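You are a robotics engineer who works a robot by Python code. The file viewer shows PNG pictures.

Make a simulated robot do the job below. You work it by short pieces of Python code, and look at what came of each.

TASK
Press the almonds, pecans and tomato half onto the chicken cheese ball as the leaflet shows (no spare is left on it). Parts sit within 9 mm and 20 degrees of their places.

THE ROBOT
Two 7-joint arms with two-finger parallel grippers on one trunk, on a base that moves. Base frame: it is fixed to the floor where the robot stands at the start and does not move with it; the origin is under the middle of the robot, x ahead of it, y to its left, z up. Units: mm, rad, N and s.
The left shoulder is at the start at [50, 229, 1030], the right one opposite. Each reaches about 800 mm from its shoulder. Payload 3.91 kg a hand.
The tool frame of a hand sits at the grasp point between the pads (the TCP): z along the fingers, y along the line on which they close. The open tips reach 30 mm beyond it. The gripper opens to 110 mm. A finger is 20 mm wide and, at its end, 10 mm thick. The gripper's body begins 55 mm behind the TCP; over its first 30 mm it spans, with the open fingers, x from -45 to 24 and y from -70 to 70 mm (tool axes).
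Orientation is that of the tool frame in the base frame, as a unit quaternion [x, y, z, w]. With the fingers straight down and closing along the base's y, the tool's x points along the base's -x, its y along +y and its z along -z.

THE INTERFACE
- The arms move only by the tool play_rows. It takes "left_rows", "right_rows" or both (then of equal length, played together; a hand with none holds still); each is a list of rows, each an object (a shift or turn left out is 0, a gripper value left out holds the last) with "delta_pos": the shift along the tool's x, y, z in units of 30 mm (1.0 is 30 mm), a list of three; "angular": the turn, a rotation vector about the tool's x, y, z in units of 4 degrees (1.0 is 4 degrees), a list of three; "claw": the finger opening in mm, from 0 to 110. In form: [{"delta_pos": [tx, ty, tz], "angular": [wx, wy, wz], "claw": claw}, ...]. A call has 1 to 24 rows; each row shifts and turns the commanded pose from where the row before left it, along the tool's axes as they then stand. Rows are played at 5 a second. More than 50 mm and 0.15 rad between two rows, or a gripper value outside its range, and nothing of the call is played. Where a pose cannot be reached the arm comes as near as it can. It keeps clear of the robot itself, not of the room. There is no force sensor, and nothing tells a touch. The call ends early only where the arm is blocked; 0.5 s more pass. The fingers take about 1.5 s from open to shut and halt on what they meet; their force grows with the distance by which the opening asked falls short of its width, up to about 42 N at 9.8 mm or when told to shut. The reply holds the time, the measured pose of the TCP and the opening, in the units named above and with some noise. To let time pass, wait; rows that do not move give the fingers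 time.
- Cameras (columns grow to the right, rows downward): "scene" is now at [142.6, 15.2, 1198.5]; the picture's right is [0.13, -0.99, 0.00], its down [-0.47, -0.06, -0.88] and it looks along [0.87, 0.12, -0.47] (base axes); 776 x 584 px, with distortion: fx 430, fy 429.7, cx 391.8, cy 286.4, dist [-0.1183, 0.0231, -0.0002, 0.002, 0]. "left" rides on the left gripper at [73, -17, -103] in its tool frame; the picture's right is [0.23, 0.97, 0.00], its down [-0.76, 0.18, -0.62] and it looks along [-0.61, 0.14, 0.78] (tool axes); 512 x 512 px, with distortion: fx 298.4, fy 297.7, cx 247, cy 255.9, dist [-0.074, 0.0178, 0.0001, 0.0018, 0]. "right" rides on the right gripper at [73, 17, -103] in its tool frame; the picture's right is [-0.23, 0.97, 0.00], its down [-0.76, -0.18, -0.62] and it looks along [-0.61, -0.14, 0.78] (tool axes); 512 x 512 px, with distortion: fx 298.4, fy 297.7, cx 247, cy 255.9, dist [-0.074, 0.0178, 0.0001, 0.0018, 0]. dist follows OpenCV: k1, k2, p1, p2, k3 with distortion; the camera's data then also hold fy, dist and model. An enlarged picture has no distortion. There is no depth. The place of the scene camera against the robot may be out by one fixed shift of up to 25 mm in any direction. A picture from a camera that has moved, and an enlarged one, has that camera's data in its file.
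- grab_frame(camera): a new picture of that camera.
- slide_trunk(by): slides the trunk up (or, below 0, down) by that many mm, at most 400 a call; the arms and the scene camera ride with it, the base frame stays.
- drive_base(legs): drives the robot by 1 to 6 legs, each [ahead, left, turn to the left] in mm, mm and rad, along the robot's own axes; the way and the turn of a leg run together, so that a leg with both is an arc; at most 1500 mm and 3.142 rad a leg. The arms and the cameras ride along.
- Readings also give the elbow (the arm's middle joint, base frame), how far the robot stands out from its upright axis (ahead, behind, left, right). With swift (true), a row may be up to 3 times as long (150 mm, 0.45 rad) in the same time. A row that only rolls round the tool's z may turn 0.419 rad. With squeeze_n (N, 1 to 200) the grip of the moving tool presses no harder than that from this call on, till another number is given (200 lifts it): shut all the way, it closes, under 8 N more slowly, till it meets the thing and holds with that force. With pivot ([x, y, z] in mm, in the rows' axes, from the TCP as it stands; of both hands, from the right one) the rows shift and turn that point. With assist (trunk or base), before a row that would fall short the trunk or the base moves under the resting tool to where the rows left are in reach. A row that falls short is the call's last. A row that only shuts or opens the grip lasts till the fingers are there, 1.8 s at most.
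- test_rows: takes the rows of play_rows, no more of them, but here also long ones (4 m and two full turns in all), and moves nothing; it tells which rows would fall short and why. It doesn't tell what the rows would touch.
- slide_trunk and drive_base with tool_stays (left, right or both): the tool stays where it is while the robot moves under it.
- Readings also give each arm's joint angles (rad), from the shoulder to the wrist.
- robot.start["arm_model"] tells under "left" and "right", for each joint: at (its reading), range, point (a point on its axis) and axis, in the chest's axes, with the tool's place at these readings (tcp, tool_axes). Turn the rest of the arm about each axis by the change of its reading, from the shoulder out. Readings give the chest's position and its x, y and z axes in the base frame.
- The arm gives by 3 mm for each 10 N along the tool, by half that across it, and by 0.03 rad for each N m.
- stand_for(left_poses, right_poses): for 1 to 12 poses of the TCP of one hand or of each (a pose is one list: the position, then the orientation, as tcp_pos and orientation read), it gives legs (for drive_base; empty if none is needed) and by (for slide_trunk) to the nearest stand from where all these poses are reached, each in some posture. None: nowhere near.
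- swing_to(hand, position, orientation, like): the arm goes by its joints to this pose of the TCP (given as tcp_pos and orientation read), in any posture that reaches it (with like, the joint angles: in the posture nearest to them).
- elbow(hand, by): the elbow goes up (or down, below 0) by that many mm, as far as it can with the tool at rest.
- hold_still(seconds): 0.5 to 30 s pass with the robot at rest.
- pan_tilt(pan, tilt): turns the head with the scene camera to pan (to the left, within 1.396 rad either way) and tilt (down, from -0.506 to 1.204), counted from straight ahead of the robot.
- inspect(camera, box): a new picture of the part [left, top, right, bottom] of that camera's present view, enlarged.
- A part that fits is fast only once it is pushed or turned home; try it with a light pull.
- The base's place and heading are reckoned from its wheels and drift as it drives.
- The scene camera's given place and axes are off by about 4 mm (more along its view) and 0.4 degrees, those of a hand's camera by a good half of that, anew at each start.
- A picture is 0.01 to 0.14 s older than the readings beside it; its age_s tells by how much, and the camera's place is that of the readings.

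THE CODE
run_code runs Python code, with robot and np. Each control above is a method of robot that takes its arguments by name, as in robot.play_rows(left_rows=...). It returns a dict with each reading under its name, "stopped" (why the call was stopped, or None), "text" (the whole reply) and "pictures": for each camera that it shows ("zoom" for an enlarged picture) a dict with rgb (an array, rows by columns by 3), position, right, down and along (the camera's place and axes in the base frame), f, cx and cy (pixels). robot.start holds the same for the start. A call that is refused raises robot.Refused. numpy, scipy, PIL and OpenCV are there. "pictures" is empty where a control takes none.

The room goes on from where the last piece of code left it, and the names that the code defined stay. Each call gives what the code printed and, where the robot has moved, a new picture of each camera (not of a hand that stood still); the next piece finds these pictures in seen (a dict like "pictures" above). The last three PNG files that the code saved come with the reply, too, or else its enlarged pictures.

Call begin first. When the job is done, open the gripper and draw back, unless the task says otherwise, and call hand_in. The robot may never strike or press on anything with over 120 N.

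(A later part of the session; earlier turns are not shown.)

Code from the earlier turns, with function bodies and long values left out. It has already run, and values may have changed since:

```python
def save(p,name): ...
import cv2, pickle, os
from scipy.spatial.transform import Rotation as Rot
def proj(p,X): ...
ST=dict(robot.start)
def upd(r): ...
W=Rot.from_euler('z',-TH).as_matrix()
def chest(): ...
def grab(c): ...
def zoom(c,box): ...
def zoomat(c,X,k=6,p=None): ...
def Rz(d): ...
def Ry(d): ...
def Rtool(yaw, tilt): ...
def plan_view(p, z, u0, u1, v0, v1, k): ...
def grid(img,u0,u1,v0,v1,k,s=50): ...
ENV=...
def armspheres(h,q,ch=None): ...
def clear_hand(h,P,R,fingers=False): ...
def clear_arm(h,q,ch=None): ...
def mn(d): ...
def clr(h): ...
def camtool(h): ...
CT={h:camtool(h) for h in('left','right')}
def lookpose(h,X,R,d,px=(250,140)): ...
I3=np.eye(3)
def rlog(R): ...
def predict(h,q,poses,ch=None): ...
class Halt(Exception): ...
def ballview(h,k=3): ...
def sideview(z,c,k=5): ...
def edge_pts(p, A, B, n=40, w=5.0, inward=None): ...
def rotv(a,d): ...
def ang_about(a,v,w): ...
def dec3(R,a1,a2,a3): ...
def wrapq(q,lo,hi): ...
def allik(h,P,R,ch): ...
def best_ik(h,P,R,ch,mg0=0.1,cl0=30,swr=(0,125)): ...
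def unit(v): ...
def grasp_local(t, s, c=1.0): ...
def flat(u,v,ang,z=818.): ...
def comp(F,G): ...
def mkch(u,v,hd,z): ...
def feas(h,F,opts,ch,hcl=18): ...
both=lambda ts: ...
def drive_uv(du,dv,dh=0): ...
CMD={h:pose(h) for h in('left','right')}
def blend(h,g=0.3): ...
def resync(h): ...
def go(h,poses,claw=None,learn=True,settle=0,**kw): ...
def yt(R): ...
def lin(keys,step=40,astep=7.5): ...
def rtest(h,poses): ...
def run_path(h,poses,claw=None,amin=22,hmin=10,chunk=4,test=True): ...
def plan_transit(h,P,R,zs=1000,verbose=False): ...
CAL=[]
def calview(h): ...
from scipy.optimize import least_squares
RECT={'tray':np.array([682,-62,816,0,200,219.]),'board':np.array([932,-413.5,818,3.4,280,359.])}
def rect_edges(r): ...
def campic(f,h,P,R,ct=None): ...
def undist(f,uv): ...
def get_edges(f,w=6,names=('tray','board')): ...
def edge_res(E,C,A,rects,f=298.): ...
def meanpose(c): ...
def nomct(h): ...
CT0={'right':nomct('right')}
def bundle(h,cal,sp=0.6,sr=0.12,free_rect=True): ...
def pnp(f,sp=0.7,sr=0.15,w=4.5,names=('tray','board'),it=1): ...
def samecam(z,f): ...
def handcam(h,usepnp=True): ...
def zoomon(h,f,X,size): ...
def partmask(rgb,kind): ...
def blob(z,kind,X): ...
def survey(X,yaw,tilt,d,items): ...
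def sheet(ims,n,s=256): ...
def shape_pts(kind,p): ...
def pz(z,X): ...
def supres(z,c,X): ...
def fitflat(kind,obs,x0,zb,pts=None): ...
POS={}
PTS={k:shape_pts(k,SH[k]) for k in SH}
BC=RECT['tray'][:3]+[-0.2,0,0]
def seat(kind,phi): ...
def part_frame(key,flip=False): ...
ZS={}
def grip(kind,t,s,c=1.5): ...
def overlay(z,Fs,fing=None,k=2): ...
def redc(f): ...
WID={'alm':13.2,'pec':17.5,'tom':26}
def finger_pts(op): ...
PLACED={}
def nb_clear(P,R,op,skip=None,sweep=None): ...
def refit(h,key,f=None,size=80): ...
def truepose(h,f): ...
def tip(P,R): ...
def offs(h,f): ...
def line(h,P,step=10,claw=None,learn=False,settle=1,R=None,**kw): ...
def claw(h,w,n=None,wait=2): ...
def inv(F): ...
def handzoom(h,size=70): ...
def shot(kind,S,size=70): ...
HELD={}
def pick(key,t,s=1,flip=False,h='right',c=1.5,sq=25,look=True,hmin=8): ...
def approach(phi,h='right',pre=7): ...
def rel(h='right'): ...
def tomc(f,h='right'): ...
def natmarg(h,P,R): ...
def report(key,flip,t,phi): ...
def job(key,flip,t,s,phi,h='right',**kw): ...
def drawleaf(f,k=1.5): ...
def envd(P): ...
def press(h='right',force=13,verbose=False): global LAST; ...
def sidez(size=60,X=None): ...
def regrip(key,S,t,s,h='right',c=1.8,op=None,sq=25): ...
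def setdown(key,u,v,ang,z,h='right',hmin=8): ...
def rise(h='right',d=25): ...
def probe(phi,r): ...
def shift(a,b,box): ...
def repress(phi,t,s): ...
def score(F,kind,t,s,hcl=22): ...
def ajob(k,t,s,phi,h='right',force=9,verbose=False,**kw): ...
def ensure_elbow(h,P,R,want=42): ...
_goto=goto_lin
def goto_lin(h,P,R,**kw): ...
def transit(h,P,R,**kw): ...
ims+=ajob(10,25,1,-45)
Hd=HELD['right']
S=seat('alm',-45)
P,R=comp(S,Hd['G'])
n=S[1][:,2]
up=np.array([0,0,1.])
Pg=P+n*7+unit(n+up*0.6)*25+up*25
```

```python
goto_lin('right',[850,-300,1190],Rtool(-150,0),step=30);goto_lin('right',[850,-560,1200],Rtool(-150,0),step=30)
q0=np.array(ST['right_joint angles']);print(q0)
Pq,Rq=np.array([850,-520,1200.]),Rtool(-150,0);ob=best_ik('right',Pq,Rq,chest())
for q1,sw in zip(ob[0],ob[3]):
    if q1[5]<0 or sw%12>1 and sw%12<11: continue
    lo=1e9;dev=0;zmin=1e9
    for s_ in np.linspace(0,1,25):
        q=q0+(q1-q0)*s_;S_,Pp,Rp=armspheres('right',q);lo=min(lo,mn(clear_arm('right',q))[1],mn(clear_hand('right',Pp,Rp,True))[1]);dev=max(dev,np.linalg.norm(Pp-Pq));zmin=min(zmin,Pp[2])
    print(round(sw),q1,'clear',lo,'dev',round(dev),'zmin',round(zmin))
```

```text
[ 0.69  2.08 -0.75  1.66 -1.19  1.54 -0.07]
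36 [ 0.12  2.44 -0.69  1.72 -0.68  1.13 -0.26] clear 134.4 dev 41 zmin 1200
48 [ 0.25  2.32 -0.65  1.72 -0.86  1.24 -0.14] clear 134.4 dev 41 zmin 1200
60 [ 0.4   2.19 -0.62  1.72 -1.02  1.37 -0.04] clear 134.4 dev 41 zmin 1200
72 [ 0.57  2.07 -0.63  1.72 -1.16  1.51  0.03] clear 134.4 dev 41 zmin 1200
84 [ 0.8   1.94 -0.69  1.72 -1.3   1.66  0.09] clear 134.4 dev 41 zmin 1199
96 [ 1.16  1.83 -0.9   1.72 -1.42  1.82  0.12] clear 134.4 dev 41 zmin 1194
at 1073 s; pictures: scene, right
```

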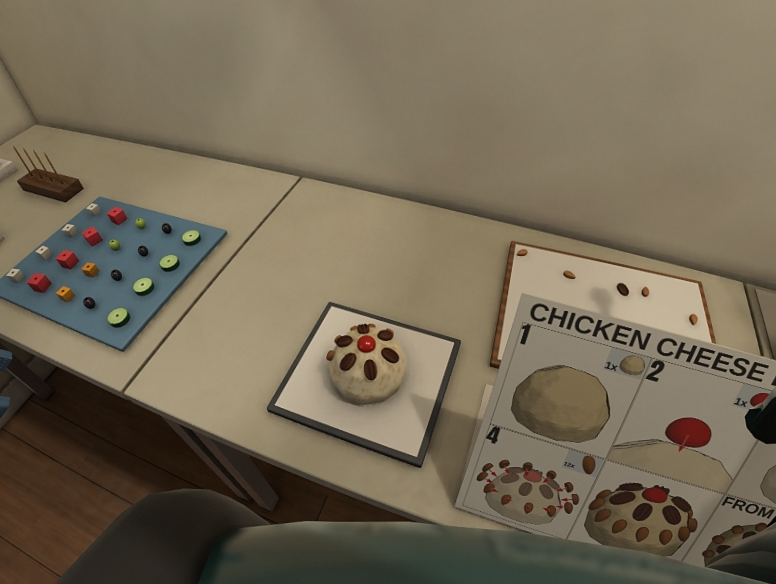

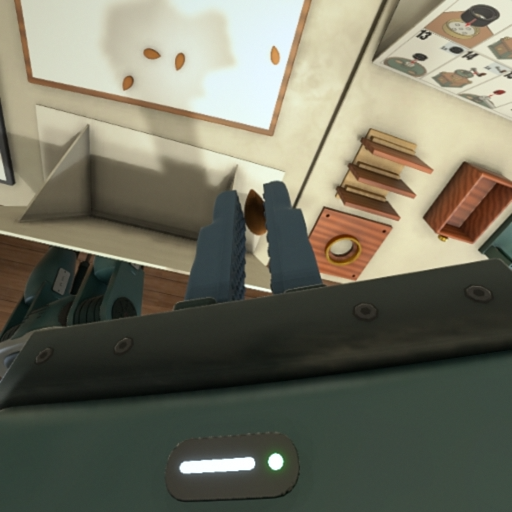

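```python
def unwind():
    h='right'
    if ST[h+'_joint angles'][0]>0.75: return
    P,R=CMD[h];y,t=yt(R)
    if P[2]<1100: _goto(h,[P[0],P[1],1060],Rtool(y,t*0.4),step=30)
    _goto(h,[850,-520,1200],Rtool(y,0),step=30)
    for _ in range(6):
        if ST[h+'_joint angles'][0]>1.5: break
        upd(robot.elbow(hand=h,by=-30))
    _goto(h,[850,-280,1170],Rtool(y,0),step=30);print('unwound',ST[h+'_joint angles'],clr(h))
unwind()
approach(-45);ims=press(force=9);save(sheet(ims,2,300),'a.png')
```

```text
unwound [1.503, 1.199, -1.22, 1.723, -1.553, 1.861, 0.705] ('arm', ('leaf', 141.5), 'hand', ('wall', 183.7))
pressed ('alm', 10) -45 contact [0.7 0.3 0.6] full [0.7 0.3 0.5] released [ 1.8  0.5 -1.4] w 11.6 stay 1.0 ('arm', ('leaf', 61.4), 'hand', ('table', 80.2))
at 1099 s; pictures: scene, right, a.png
```

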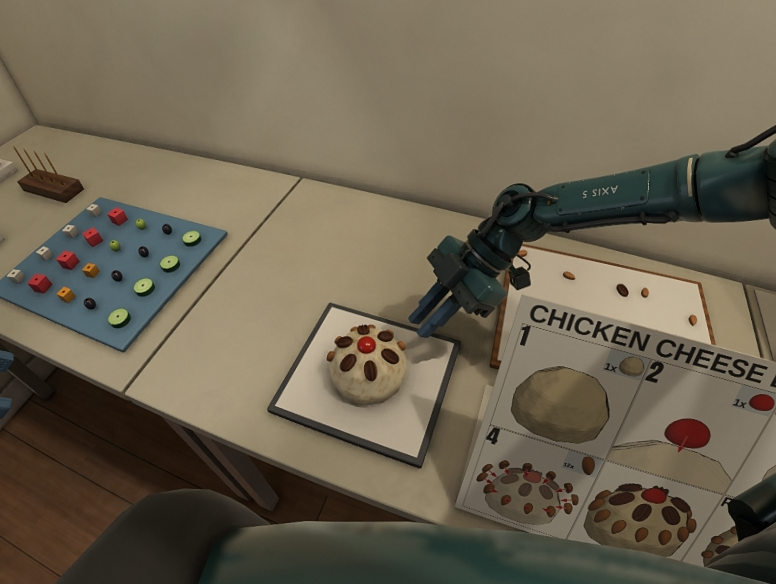

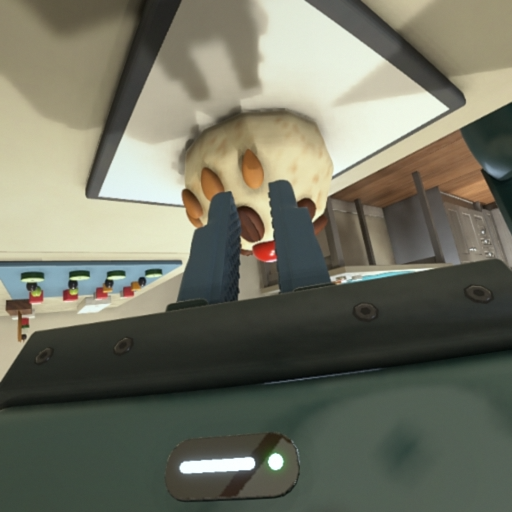

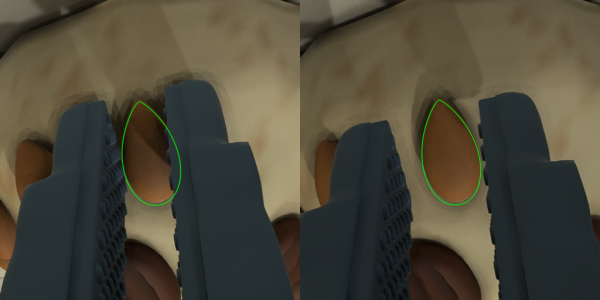

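```python
_transit2=transit
def transit(h,P,R,**kw):
    try: return _transit2(h,P,R,**kw)
    except Halt as e:
        if h=='right' and 'no transit' in str(e) and ST[h+'_joint angles'][0]<=0.75:
            unwind();return _transit2(h,P,R,**kw)
        raise
ims=ajob(14,35,1,135);ims+=ajob(5,35,1,165);ims+=ajob(12,45,-1,-165);save(sheet(ims,9,170),'a.png')
```

```text
('alm', 14) refit [0.08 1.1  0.63] 0.17 pnp [-0.82  0.27  0.36]
picked ('alm', 14) err [ 0.57 -0.55  0.18] open 11.5 11.5 nb 33.4 dG [-0.73  0.    0.17] ('arm', ('gus', 80.7), 'hand', ('table', 79.2))
pressed ('alm', 14) 135 contact [ 0.1 -0.3  3.9] full [ 0.1 -0.4  1.5] released [ 0.6 -0.4  1.3] w 11.8 stay 0.0 ('arm', ('leaf', 105.5), 'hand', ('ball', 89.8))
Traceback (most recent call last):
  File "code83", line 9, in <module>
    ims=ajob(14,35,1,135);ims+=ajob(5,35,1,165);ims+=ajob(12,45,-1,-165);save(sheet(ims,9,170),'a.png')
  File "code75", line 7, in ajob
    if LAST['stay']<0.8: raise Halt('did not stay')
                         ^^^^^^^^^^^^^^^^^^^^^^^^^^
Halt: did not stay
at 1132 s; pictures: scene, right, a.png
```

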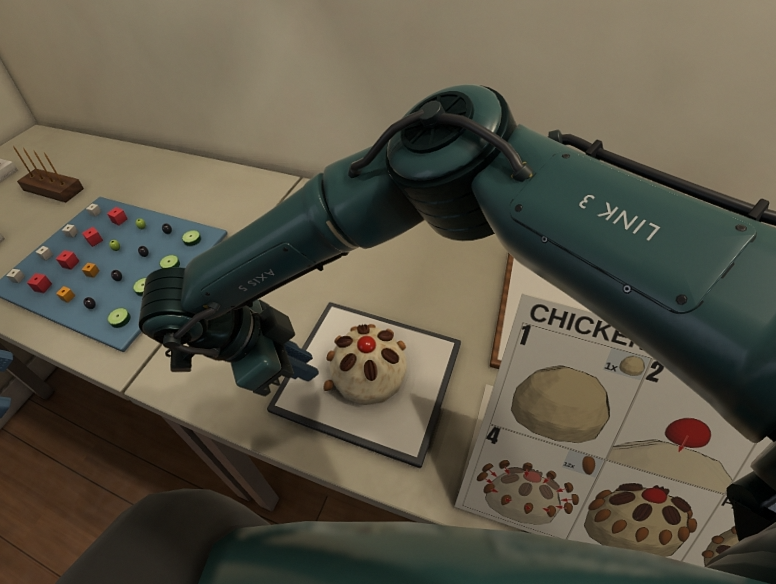

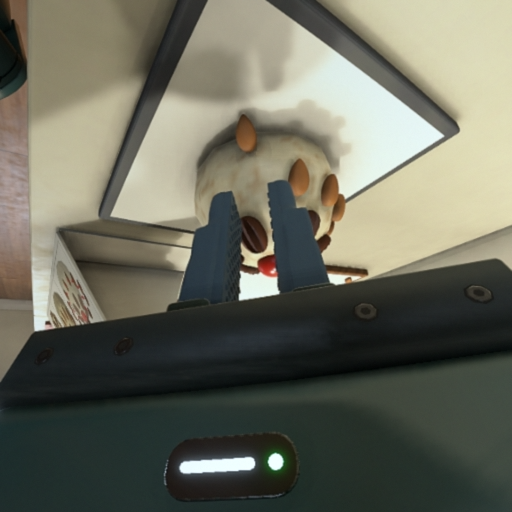

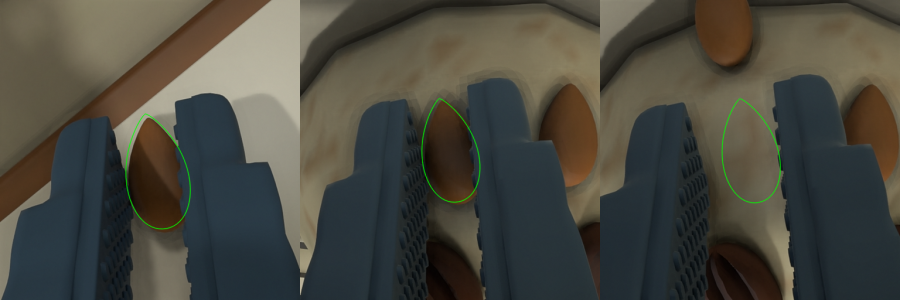

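```python
del PLACED[('alm',135)]
def press(h='right',force=13,verbose=False):
    Hd=HELD[h];P,R,n,o,S=[Hd[k] for k in('P','R','n','o','S')];kind=Hd['key'][0];zt=R[:,2]
    cv=0.3*(n@zt)*zt+0.15*(n-(n@zt)*zt);cn=cv@n
    line(h,P+o+n*4.5,2.5,settle=2);e,f=rel(h);o=o-S[1]@((e-[0,0,4.5])*[0.7,0.7,0.5]);Hd['o']=o
    d=4.5;log=[];hist=[];need=force*cn
    while True:
        d-=1.0 if d<3.1 else 1.5;line(h,P+o+n*d,2,settle=2);e,f=rel(h);log.append((d,*[float(x) for x in np.round(e,1)]));hist.append(e[2])
        if len(hist)>=3 and e[2]<2.3 and hist[-3]-e[2]<0.55 and e[2]-d>need-0.6: break
        if d<-6.5: raise Halt(f'no contact {log}')
    dc=e[2];extra=max(0.0,need-(dc-d))
    line(h,P+o+n*d-cv/cn*extra,1.2,settle=5);e2,f=rel(h)
    if e[2]-e2[2]>0.6: raise Halt(f'still sinking {log} {e2}')
    im1=overlay(zoomon(h,f,S[0],70),[(kind,S,(0,255,0))],k=1)
    w=ST[h+'_opening'];claw(h,Hd.get('rel',WID[kind]+5),wait=2);e3,f=rel(h)
    line(h,P+o+n*(dc+5),2,settle=0);line(h,P+o+n*(dc+14)+[0,0,4],4,settle=1)
    f=handcam(h);z=zoomon(h,f,S[0],70);im2=overlay(z,[(kind,S,(0,255,0))],k=1)
    m=partmask(z['rgb'],kind);u=proj(z,(S[0]+n*5))[0].astype(int);stay=float(m[u[1]-15:u[1]+15,u[0]-15:u[0]+15].mean())
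    print('pressed',Hd['key'],Hd['phi'],'contact',e.round(1),'over',round(dc-d+extra,1),'released',e3.round(1),'w',w,'stay',round(stay,2),clr(h))
    if verbose: print(log)
    PLACED[(kind,Hd['phi'])]=(S[0]+S[1]@e2,S[1]);del HELD[h]
    line(h,P+o+n*(dc+Hd.get('back',22))+[0,0,25],10,settle=0)
    global LAST;LAST=dict(stay=stay,z=z,S=S)
    return [im1,im2]
X=BC+Rz(135)@[62,0,10]
f=handcam('right');z1=zoomon('right',f,X,70)
sc=grab('scene');z2=zoomat('scene',X,k=6,p=sc)
fl=campic(grab('left'),'left',*CMD['left']);z3=zoomon('left',fl,X,80)
save(np.hstack([z1['rgb'],z2['rgb'][36:548,132:644],z3['rgb'][::-1,::-1]]),'a.png')
```

```text
at 1132 s; pictures: a.png
```

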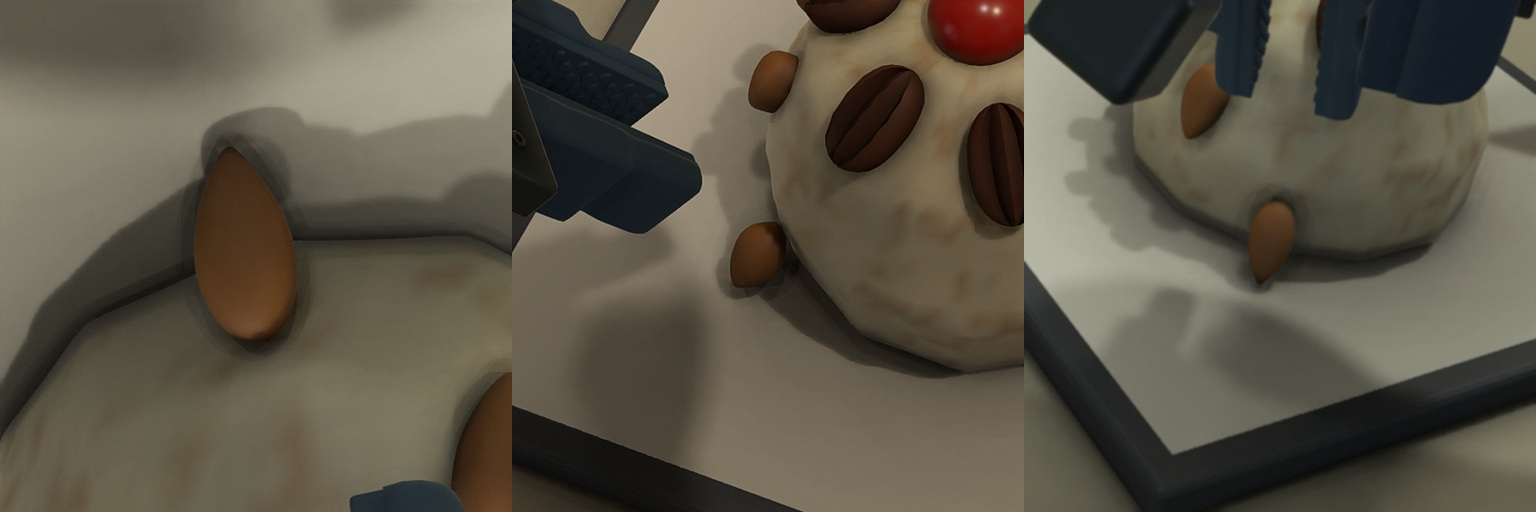

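```python
X=BC+Rz(135)@[64,0,10];obs=[(z1,blob(z1,'alm',X))]
R2=Rtool(-10,5);goto_lin('right',lookpose('right',X,R2,215,px=(250,120)),R2,step=20,claw=45);go('right',[CMD['right']],settle=1)
f=handcam('right');z2=zoomon('right',f,X,70);obs.append((z2,blob(z2,'alm',X)))
def fit6(kind,obs,F0,pr=None):
    def fr(x): return F0[0]+F0[1]@x[:3],F0[1]@Rot.from_rotvec(np.radians(x[3:])).as_matrix()
    def fun(x):
        F=fr(x);Xp=PTS[kind]@F[1].T+F[0];return np.r_[np.concatenate([supres(z,c,Xp) for z,c in obs]),x[:3]/30,x[3:]/np.array(pr or [30,60,60])]
    s=least_squares(fun,np.zeros(6),loss='soft_l1',f_scale=0.3,x_scale=[1,1,1,5,5,5]);return fr(s.x),s.x,float(np.sqrt(np.mean(s.fun**2)))
F0=(X,Rz(135)@Ry(60));F,x,r=fit6('alm',obs,F0,[4,60,60]);Xp=PTS['alm']@F[1].T+F[0];print(x,r,'lowest',Xp[:,2].min()-BC[2],'inner r',np.hypot(*(Xp[:,:2]-BC[:2]).T).min())
a=F[1][:,0];phi=np.degrees(np.arctan2(-F[1][0,1],F[1][1,1]));sl=np.degrees(np.arcsin(-a[2]));print(phi,sl)
FL=(F[0],Rz(phi)@Ry(sl));Pq,Rq=comp(FL,grip('alm',38,1,1.4));print(natmarg('right',Pq,Rq),(finger_pts(20)@Rq.T+Pq)[:,2].min()-BC[2])
save(np.hstack([overlay(z,[('alm',FL,(0,255,0))],k=1) for z,c in obs]),'a.png')
```

```text
[ 0.19  1.19 -1.19  0.59 -5.07 -1.48] 0.4126766764271912 lowest 0.02578067605998058 inner r 56.61404083095624
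133.70638665773677 54.91196965540571
0.64 6.3768823673818815
at 1135 s; pictures: scene, right, a.png
```

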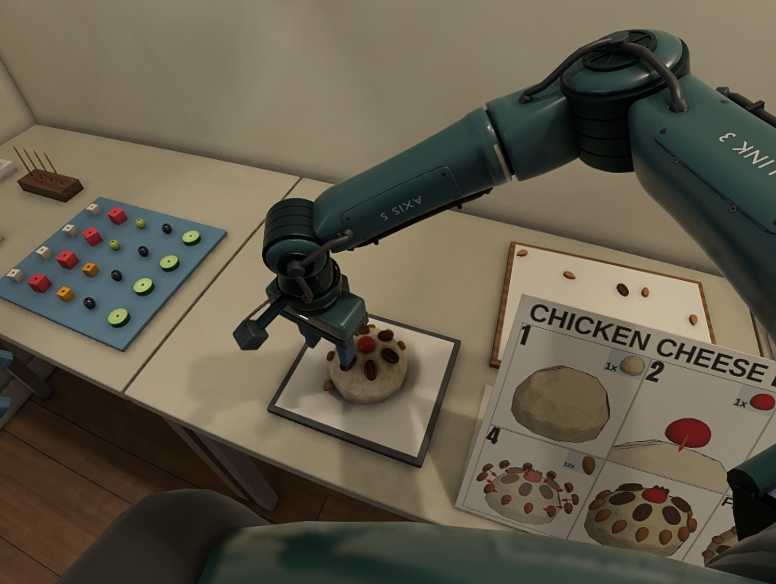

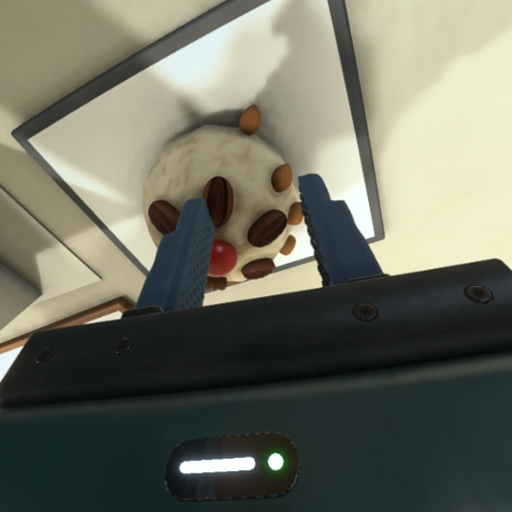

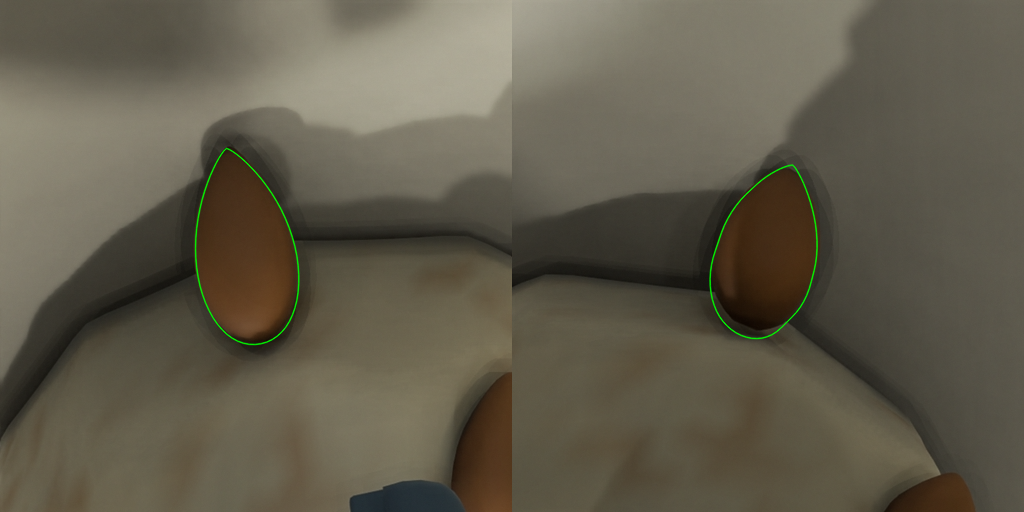

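```python
ENV['tz']=812.7
i0=regrip(('alm',14),FL,38,1,c=1.4,op=20,sq=22);HELD['right']['rel']=16;Hd=HELD['right']
line('right',Hd['P0']+Hd['n0']*25+[0,0,30],10);approach(135);ims=[i0]+press(force=9,verbose=True);save(sheet(ims,3,300),'a.png');assert LAST['stay']>0.8
ENV['tz']=815.
ims+=ajob(5,35,1,165);ims+=ajob(12,45,-1,-165);save(sheet(ims,9,170),'a.png')
```

```text
regripped ('alm', 14) room 14.9 10.9 10.9 [-1.05  0.    1.36]
pressed ('alm', 14) 135 contact [ 0.4 -0.1 -0.4] over 2.2 released [ 0.2  0.2 -2.2] w 10.9 stay 1.0 ('arm', ('leaf', 110.8), 'hand', ('ball', 86.5))
[(3.0, -0.3, 0.4, 3.3), (2.0, 0.3, -0.1, 1.4), (1.0, 0.2, -0.1, 1.4), (0.0, 0.7, 0.3, 0.1), (-1.0, 0.4, -0.0, -0.5), (-2.0, 0.4, -0.1, -0.4)]
('alm', 5) refit [-0.57 -0.53  0.66] 0.1 pnp [ 0.68 -0.08  0.28]
picked ('alm', 5) err [0.06 0.53 0.58] open 11.3 11.2 nb 12.3 dG [0.4  0.   0.28] ('arm', ('gus', 71.4), 'hand', ('table', 80.8))
pressed ('alm', 5) 165 contact [-0.1  0.6 -0.3] over 3.7 released [-0.2  0.3 -2.6] w 11.5 stay 1.0 ('arm', ('leaf', 95.5), 'hand', ('ball', 88.0))
('alm', 12) refit [-0.78  2.81 -0.41] 0.33 pnp [-0.04 -0.    0.04]
picked ('alm', 12) err [-0.07 -0.32 -0.09] open 11.2 11.2 nb 26.4 dG [ 0.35  0.   -0.07] ('arm', ('leaf', 60.9), 'hand', ('table', 61.4))
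pressed ('alm', 12) -165 contact [-0.4  0.1 -0.2] over 2.0 released [ 0.2 -0.2 -2.5] w 11.1 stay 1.0 ('arm', ('leaf', 59.3), 'hand', ('ball', 83.3))
at 1232 s; pictures: scene, right, a.png
```

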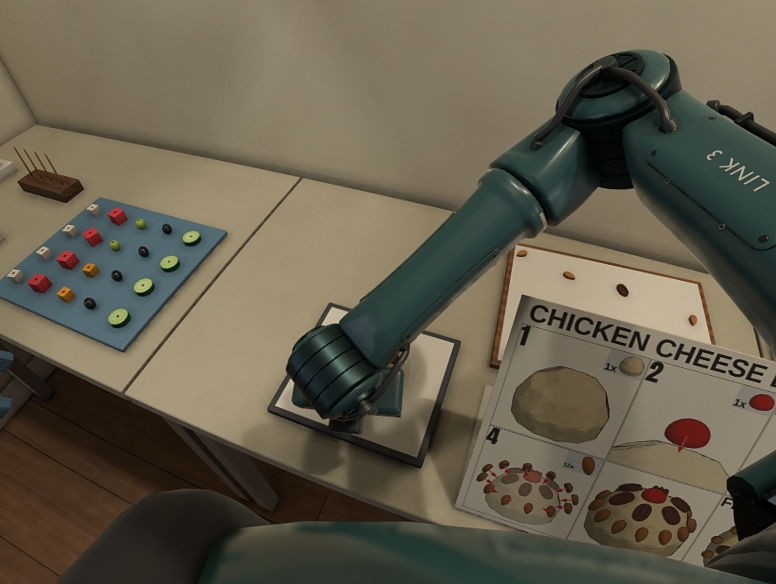

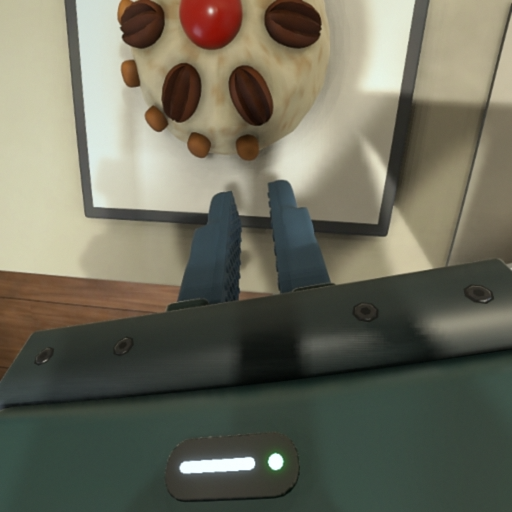

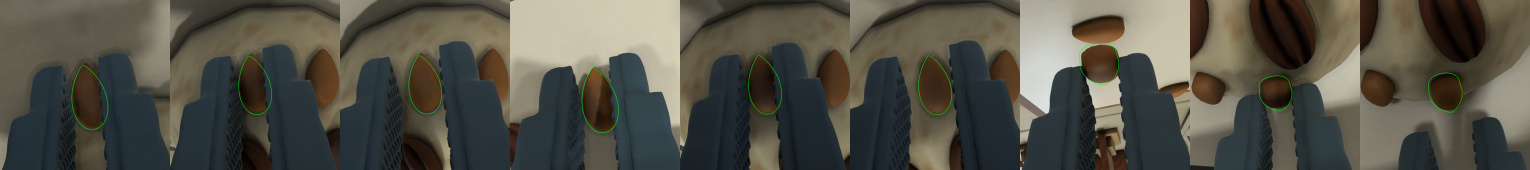

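```python
ENV['tz']=812.7
SP=[(603,28,0),(603,-5,0),(601,-38,0),(603,-150,0),(603,-118,0)]
for sp in SP:
    F=flat(*sp,BC[2]);print(sp,[(t,s,natmarg('right',*comp(F,grip('alm',t,s))),round(nb_clear(*comp(F,grip('alm',t,s)),20,None,[0,0,40]))) for t,s in[(0,1),(0,-1),(25,1),(25,-1),(-25,1),(-25,-1)]])
def lscore(F,t,s,ch):
    P,R=comp(F,grip('alm',t,s));o=best_ik('left',P,R,ch,mg0=0.05,cl0=20)
    if o is None: return None
    Q,mg,cl,sw=o;ok=(sw>25)&(sw<95)
    if not ok.any(): return None
    return round(float(np.median(mg[ok]>0.15)*0+mg[ok].max()),2),round(float(cl[ok].max()))
for hd,u in[(0,180),(0,240),(15,240),(-15,200),(15,290)]:
  for v in(-380,-300,-220):
    ch=mkch(u,v,hd,1275);print(hd,u,v,[lscore(seat('alm',ph),55,-1,ch) for ph in(-135,-105,-75)],'|',[lscore(flat(*sp,BC[2]),55,-1,ch) for sp in SP[:3]])
```

```text
(603, 28, 0) [(0, 1, 0.65, 38), (0, -1, 0.65, 38), (25, 1, 0.54, 38), (25, -1, 0.54, 38), (-25, 1, 0.68, 30), (-25, -1, 0.68, 30)]
(603, -5, 0) [(0, 1, 0.64, 23), (0, -1, 0.64, 23), (25, 1, 0.5, 23), (25, -1, 0.58, 23), (-25, 1, 0.63, 14), (-25, -1, 0.63, 14)]
(601, -38, 0) [(0, 1, 0.57, 15), (0, -1, 0.57, 15), (25, 1, 0.41, 10), (25, -1, 0.56, 10), (-25, 1, 0.57, 4), (-25, -1, 0.57, 4)]
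(603, -150, 0) [(0, 1, 0.37, 43), (0, -1, 0.37, 43), (25, 1, 0.17, 46), (25, -1, 0.45, 46), (-25, 1, -1, 37), (-25, -1, -1, 37)]
(603, -118, 0) [(0, 1, 0.48, 17), (0, -1, 0.48, 17), (25, 1, 0.2, 18), (25, -1, 0.45, 18), (-25, 1, 0.34, 9), (-25, -1, 0.34, 9)]
0 180 -380 [(0.79, 80), (0.72, 38), (0.73, 35)] | [(0.76, 122), (0.7, 122), (0.65, 123)]
0 180 -300 [(0.76, 80), (0.69, 38), (0.69, 35)] | [(0.64, 122), (0.61, 122), (0.59, 123)]
0 180 -220 [(0.71, 80), (0.68, 38), (0.58, 35)] | [(0.59, 122), (0.59, 122), (0.6, 123)]
0 240 -380 [(0.59, 80), (0.69, 38), (0.7, 35)] | [(0.65, 122), (0.59, 122), (0.54, 123)]
0 240 -300 [(0.62, 80), (0.67, 38), (0.65, 35)] | [(0.53, 122), (0.5, 122), (0.48, 123)]
0 240 -220 [(0.65, 80), (0.66, 38), (0.64, 35)] | [(0.48, 122), (0.48, 122), (0.49, 123)]
15 240 -380 [(0.73, 80), (0.71, 38), (0.67, 35)] | [(0.75, 122), (0.7, 122), (0.65, 123)]
15 240 -300 [(0.69, 80), (0.63, 38), (0.53, 35)] | [(0.64, 122), (0.61, 122), (0.59, 123)]
15 240 -220 [(0.57, 80), (0.43, 38), (0.31, 35)] | [(0.59, 122), (0.59, 122), (0.47, 123)]
-15 200 -380 [(0.54, 80), (0.7, 38), (0.73, 35)] | [(0.3, 122), (0.61, 122), (0.55, 123)]
-15 200 -300 [(0.55, 80), (0.7, 38), (0.72, 35)] | [(0.53, 122), (0.49, 122), (0.46, 123)]
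-15 200 -220 [(0.62, 80), (0.66, 38), (0.69, 35)] | [(0.46, 122), (0.45, 122), (0.45, 123)]
15 290 -380 [(0.63, 80), (0.69, 38), (0.66, 35)] | [(0.66, 122), (0.6, 122), (0.56, 123)]
15 290 -300 [(0.66, 80), (0.65, 38), (0.63, 35)] | [(0.54, 122), (0.51, 122), (0.5, 123)]
15 290 -220 [(0.62, 80), (0.5, 38), (0.42, 35)] | [(0.5, 122), (0.5, 122), (0.33, 123)]
at 1232 s; pictures: none, as the robot has not moved
```

```python
ims=[]
for k,t,s,sp in[(13,25,-1,(600,-32,0)),(11,0,1,(600,2,0)),(7,0,-1,(600,36,0))]:
    ENV['tz']=815.;pick(('alm',k),t,s,c=1.4,sq=18);ENV['tz']=812.7
    ims.append(setdown(('alm',k),*sp,BC[2],hmin=12));save(sheet(ims,3,256),'a.png')
    line('right',CMD['right'][0]+[0,0,50],15,settle=0)
```

```text
('alm', 13) refit [ 0.23 -0.4  -1.53] 0.17 pnp [ 0.27 -0.14 -0.78]
picked ('alm', 13) err [-0.19  0.14  0.99] open 10.7 10.7 nb 98.3 dG [0.14 0.   0.78] ('arm', ('gus', 88.1), 'hand', ('table', 101.6))
set down ('alm', 13) [ 0.33  0.27 -1.13] 0.18
('alm', 11) refit [-0.4  -0.03  2.42] 0.31 pnp [ 0.22 -0.88 -0.05]
picked ('alm', 11) err [-0.08  0.3   0.3 ] open 11.6 11.6 nb 54.7 dG [0.02 0.   0.33] ('arm', ('mill', 70.1), 'hand', ('mill', 43.4))
set down ('alm', 11) [ 0.35 -0.33 -2.59] 0.2
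('alm', 7) refit [ 0.41 -0.39  2.91] 0.46 pnp [ 0.03 -0.68  0.02]
picked ('alm', 7) err [ 0.24 -0.07  1.09] open 11.6 11.6 nb 96.1 dG [-0.34  0.    0.4 ] ('arm', ('mill', 81.7), 'hand', ('wall', 53.3))
set down ('alm', 7) [ 1.74  0.63 -2.49] 0.23
at 1327 s; pictures: scene, right, a.png
```

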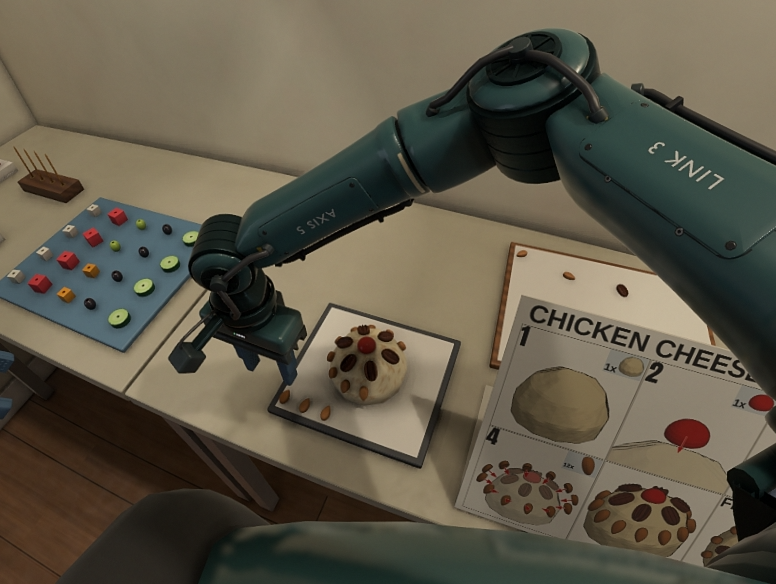

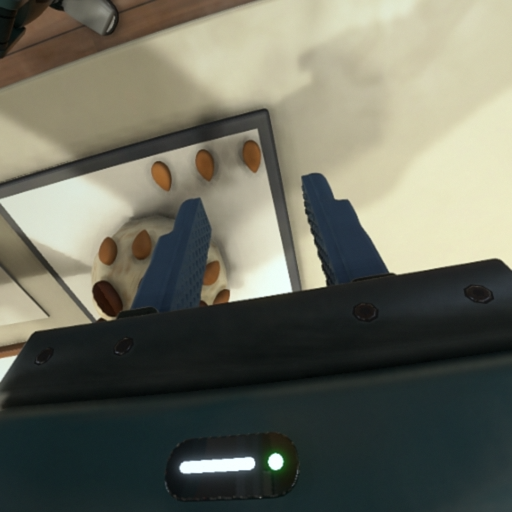

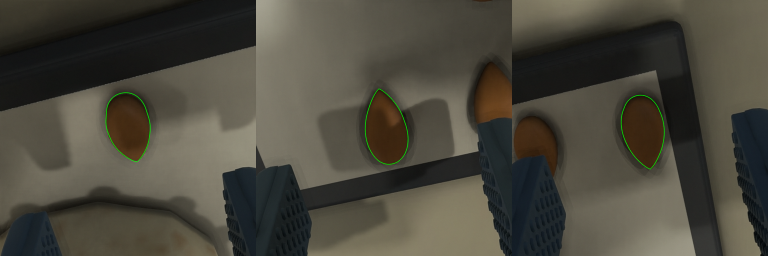

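```python
transit('right',[742,-170,1230],Rtool(-20,0),claw=110,quiet=False)
_goto('left',[400,200,1170],Rtool(-20,20),step=30,claw=110)
drive_uv(-75,-80,-40.3)
resync('left');resync('right');upd(robot.pan_tilt(pan=0.35,tilt=0.8))
print(CMD['left'][0],yt(CMD['left'][1]),CMD['right'][0],ST['left_joint angles'])
R=Rtool(-60,0);P=lookpose('left',BC,R,340);transit('left',P,R,zs=1050,quiet=False);f=calview('left')
f=campic(f,'left',*CMD['left']);save(grid(plan_view(f,BC[2],550,820,-200,70,2.4),550,820,-200,70,2.4),'a.png')
```

```text
at [ 742.   -170.02 1230.45] [-20.  -0.] q [2.269, 0.853, -1.995, 1.819, -1.112, 1.588, -1.216] minarm 204.9
None [ 190.96 -350.99 1273.9 ] -0.8026806096382995
[ 600.88  -85.56 1171.5 ] (np.float64(-61.178960386027015), np.float64(19.99026032126577)) [ 616.78 -587.79 1231.6 ] [1.23, 1.234, -0.913, 2.065, 1.719, -1.578, -0.234]
at [ 663.8   -48.35 1033.5 ] [-60.   0.] q [1.124, 0.993, -1.133, 1.716, 1.346, -1.655, -0.377] minarm 205.3
at 1338 s; pictures: scene, right, left, a.png
```

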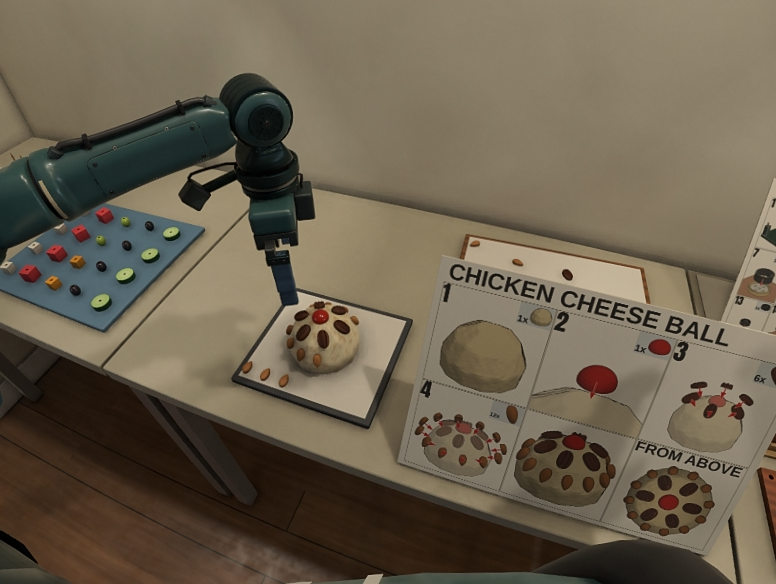

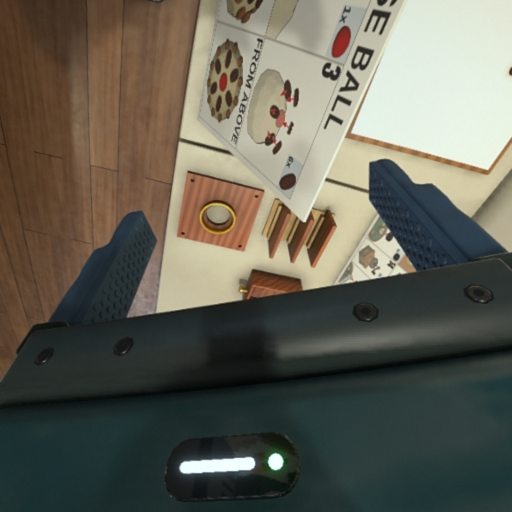

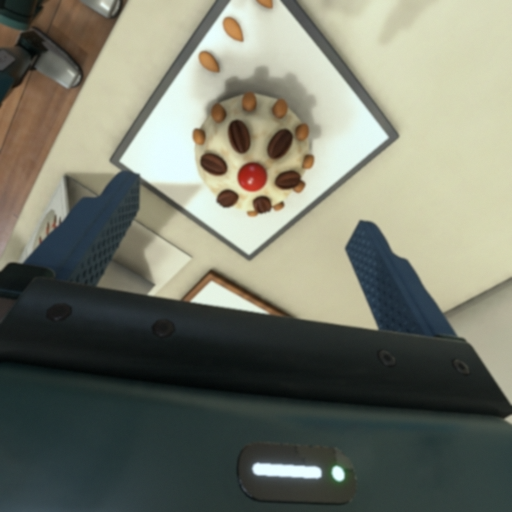

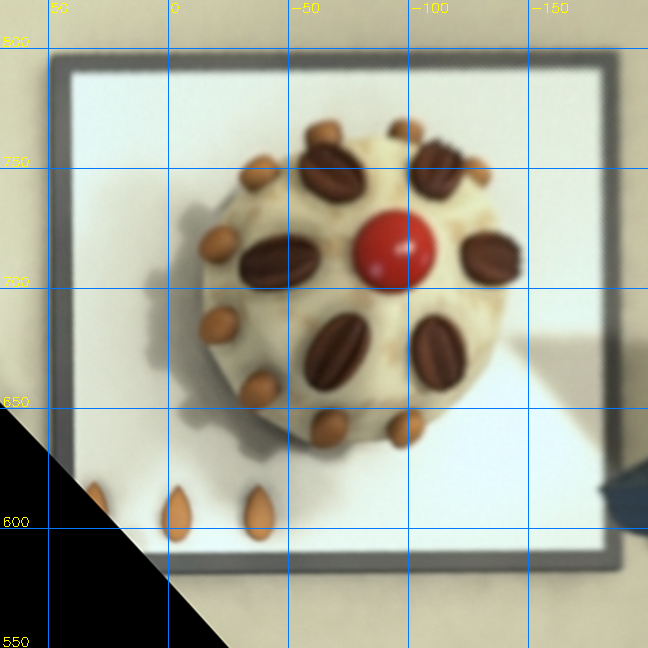

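```python
for yaw,tilt,d in [(-120,-5,320),(-180,-15,300),(-100,25,320),(-50,35,320),(0,45,320),(0,0,300),(50,-10,300),(90,-25,290),(120,-35,280),(40,25,330),(-10,-25,280)]:
    R=Rtool(yaw,tilt);P=lookpose('left',BC,R,d)
    if min(clear_hand('left',P,R,True).values())<55: print('skip',yaw,mn(clear_hand('left',P,R,True)));continue
    try: transit('left',P,R,zs=1050);calview('left')
    except Halt as e: print('HALT',yaw,tilt,str(e)[:80])
LC=[c for c in CAL if c['h']=='left'][1:];print(len(LC))
CT0['left']=nomct('left');CT['left']=CT0['left'];OLD={k:v.copy() for k,v in RECT.items()}
RECT['tray'][:2]+=[4,-4];RECT['board'][:2]+=[4,-4]
for it,w in enumerate((9,4.5)):
    for c in LC: c['E']=get_edges(campic(c['f'],'left',*meanpose(c)),w=w,names=('tray',))
    ct,rc,ps=bundle('left',LC);CT['left']=ct;RECT['tray']=rc['tray']
print(RECT['tray']-OLD['tray'])
```

```text
skip 40 ('leaf', 51.8)
11
cam nominal [  73.41  -16.98 -103.1 ] [0.74 1.04 0.94]
cam [ 1.24 -2.29  1.36 -0.14  0.18  0.21] sd [0.86 0.4  2.67 0.05 0.05 0.1 ]
{'tray': array([687.05, -69.14, 811.74,   0.02, 200.18, 220.16]), 'board': array([ 933.59, -422.27,  814.83,    3.66,  280.17,  360.45])} sd [ 0.23  0.24  0.55  0.1   1.8   1.97 50.   50.   50.   50.   50.   50.  ]
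[[ 0.13  0.19  0.75 -0.01 -0.09 -0.02]
 [-0.42 -0.21 -0.05 -0.03  0.04  0.13]
 [ 0.02  0.03  0.36 -0.03 -0.02  0.09]
 [ 0.01 -0.28  0.37  0.14 -0.04  0.01]
 [-0.18 -0.43 -0.94 -0.02  0.05 -0.05]
 [ 0.1  -0.19 -0.92 -0.   -0.06 -0.08]
 [ 0.32  0.25 -0.19  0.08 -0.04 -0.02]
 [-0.14  0.02 -0.12 -0.03  0.02 -0.05]
 [ 0.11  0.39  0.56  0.   -0.03  0.05]
 [ 0.08 -0.1   0.59 -0.06 -0.01 -0.06]
 [-0.04  0.34 -0.61 -0.04 -0.04 -0.05]]
rms [0.06, 0.07, 0.07, 0.08, 0.09, 0.13, 0.08, 0.08, 0.07, 0.05, 0.08]
cam [ 1.23 -2.17  1.33 -0.12  0.2   0.23] sd [0.86 0.39 2.67 0.05 0.05 0.1 ]
{'tray': array([687.06, -69.13, 811.63,  -0.  , 200.3 , 220.28]), 'board': array([ 933.59, -422.27,  814.83,    3.66,  280.17,  360.45])} sd [ 0.23  0.24  0.55  0.1   1.79  1.97 50.   50.   50.   50.   50.   50.  ]
[[ 0.14  0.17  0.74 -0.   -0.1  -0.02]
 [-0.47 -0.23 -0.07 -0.03  0.03  0.14]
 [ 0.01  0.02  0.37 -0.02 -0.01  0.09]
 [ 0.12 -0.21  0.37  0.14 -0.02  0.  ]
 [-0.21 -0.36 -1.16 -0.06  0.03 -0.04]
 [ 0.2  -0.27 -0.69  0.01  0.07 -0.08]
 [ 0.28  0.27 -0.17  0.07 -0.05 -0.05]
 [-0.15  0.01 -0.14 -0.02  0.01 -0.04]
 [ 0.08  0.38  0.57  0.03 -0.04  0.05]
 [ 0.08 -0.06  0.55 -0.05 -0.   -0.05]
 [-0.08  0.29 -0.62 -0.03 -0.07 -0.05]]
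rms [0.07, 0.1, 0.08, 0.1, 0.1, 0.1, 0.11, 0.09, 0.09, 0.08, 0.1]
[ 1.93 -3.78 -1.04 -0.52 -0.24 -0.34]
at 1365 s; pictures: scene, left
```

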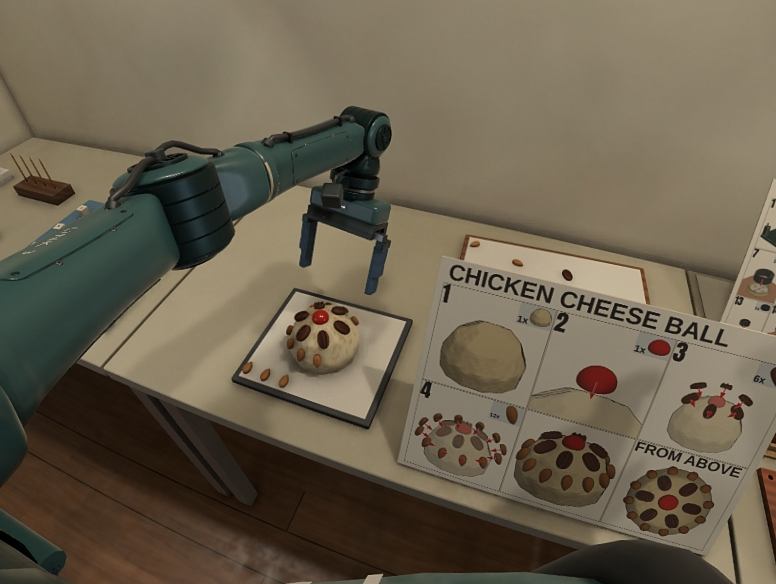

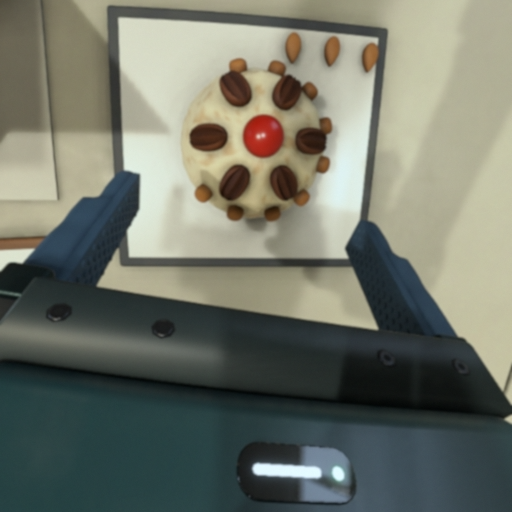

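```python
def bundle2(h,cal):
    N=len(cal);c0,M0=CT0[h];r0=RECT['tray'].copy();r0[[2,4,5]]=OLD['tray'][[2,4,5]];base=[meanpose(c) for c in cal]
    def unpack(x):
        return (c0+x[:3],Rot.from_rotvec(np.radians(x[3:6])).as_matrix()@M0),r0+x[6:12],[(base[k][0]+x[12+6*k:15+6*k],Rot.from_rotvec(np.radians(x[15+6*k:18+6*k])).as_matrix()@base[k][1]) for k in range(N)]
    def fun(x):
        ct,r,ps=unpack(x);re={'tray':rect_edges(r)};out=[]
        for c,(P,R) in zip(cal,ps): out+=[q/0.4 for q in edge_res(c['E'],P+R@ct[0],R@ct[1],re)]
        return np.r_[np.concatenate(out),x[:3]/4,x[3:6]/0.6,x[6:12]/np.array([50,50,0.4,50,0.15,0.15]),(x[12:].reshape(N,6)/np.r_[[0.6]*3,[0.12]*3]).ravel()]
    s=least_squares(fun,np.zeros(12+6*N),loss='soft_l1',f_scale=2.);sd=np.sqrt(np.diag(np.linalg.inv(s.jac.T@s.jac)));print(s.x[:12],sd[:12]);return unpack(s.x)
ct,r_,ps=bundle2('left',LC);CT['left']=ct;RECT['tray']=r_;print(r_,ct[0])
dA=r_[3]-OLD['tray'][3];TR=lambda X:Rz(dA)@(np.array(X,float)-OLD['tray'][:3])+r_[:3]
RECT['board']=OLD['board'].copy();RECT['board'][:3]=TR(OLD['board'][:3]);RECT['board'][3]+=dA
BC=TR(BC);BYAW=r_[3];ZB=RECT['board'][2];TOP=BC+[0,0,78];ENV['ball']=BC+[0,0,17]
for k in POS: POS[k]=np.r_[TR([*POS[k][:2],0])[:2],POS[k][2]+dA]
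for k in ZS: ZS[k]=BC[2]
for k in PLACED: PLACED[k]=(TR(PLACED[k][0]),Rz(dA)@PLACED[k][1])
ENV['leafO']=TR(ENV['leafO']);ENV['leafT']=TR(ENV['leafT']);ENV['leafO'][1]=max(ENV['leafO'][1],ENV['leafT'][1]);ENV['tz']=BC[2];print(ENV)
f=handcam('left');print(f['dx'])
im1=overlay(zoomon('left',f,BC+[-20,10,30],190),[(k[0],F,(0,255,0)) for k,F in PLACED.items()]+[('alm',part_frame(k),(255,255,0)) for k in POS if k in ZS],k=1.5)
for k in(13,11,7):
    z,x,r=refit('left',('alm',k),f,60);print(k,x-POS['alm',k],r)
go('left',[CMD['left']],claw=24,settle=8)
z=campic(zoom('left',[170,130,340,300]),'left',np.zeros(3),I3);img=cv2.resize(z['rgb'],None,fx=1.5,fy=1.5,interpolation=cv2.INTER_CUBIC);o=ST['left_opening']/2
for sy in(1,-1):
    K=np.array([[10,sy*o,0],[10,sy*o,30],[-10,sy*o,30],[-10,sy*o,0],[-10,sy*o,30],[-10,sy*(o+10),30],[10,sy*(o+10),30],[10,sy*o,30],[10,sy*(o+10),30],[10,sy*(o+10),0]],float)
    cv2.polylines(img,[np.round((proj(z,K)*1.5+0.25)*16).astype(np.int32)],False,(255,255,0),1,cv2.LINE_AA,4)
save(np.hstack([im1,img]),'a.png')
```

```text
[ 1.38 -2.18  0.32 -0.12  0.2   0.23 -0.07  0.1  -0.38  0.    0.03 -0.03] [0.27 0.32 0.43 0.05 0.05 0.1  0.22 0.23 0.36 0.1  0.1  0.11]
[687.   -69.03 812.29  -0.   200.57 220.59] [  74.79  -19.16 -102.78]
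{'leafO': array([ 538.29, -241.33,  805.62]), 'leafT': array([ 693.28, -242.74, 1071.62]), 'ball': array([686.8 , -69.02, 829.29]), 'wall': 1135.0, 'tz': np.float64(812.291640111503), 'sh': array([0., 0., 0.])}
[-0.3   0.42 -0.64 -0.02 -0.03 -0.05]
13 [ 0.97 -0.21  2.43] 0.11008452315807671
11 [ 0.63  0.34 -0.19] 0.10473437237705317
7 [0.68 0.07 0.43] 0.09833894497674023
at 1368 s; pictures: scene, left, a.png
```

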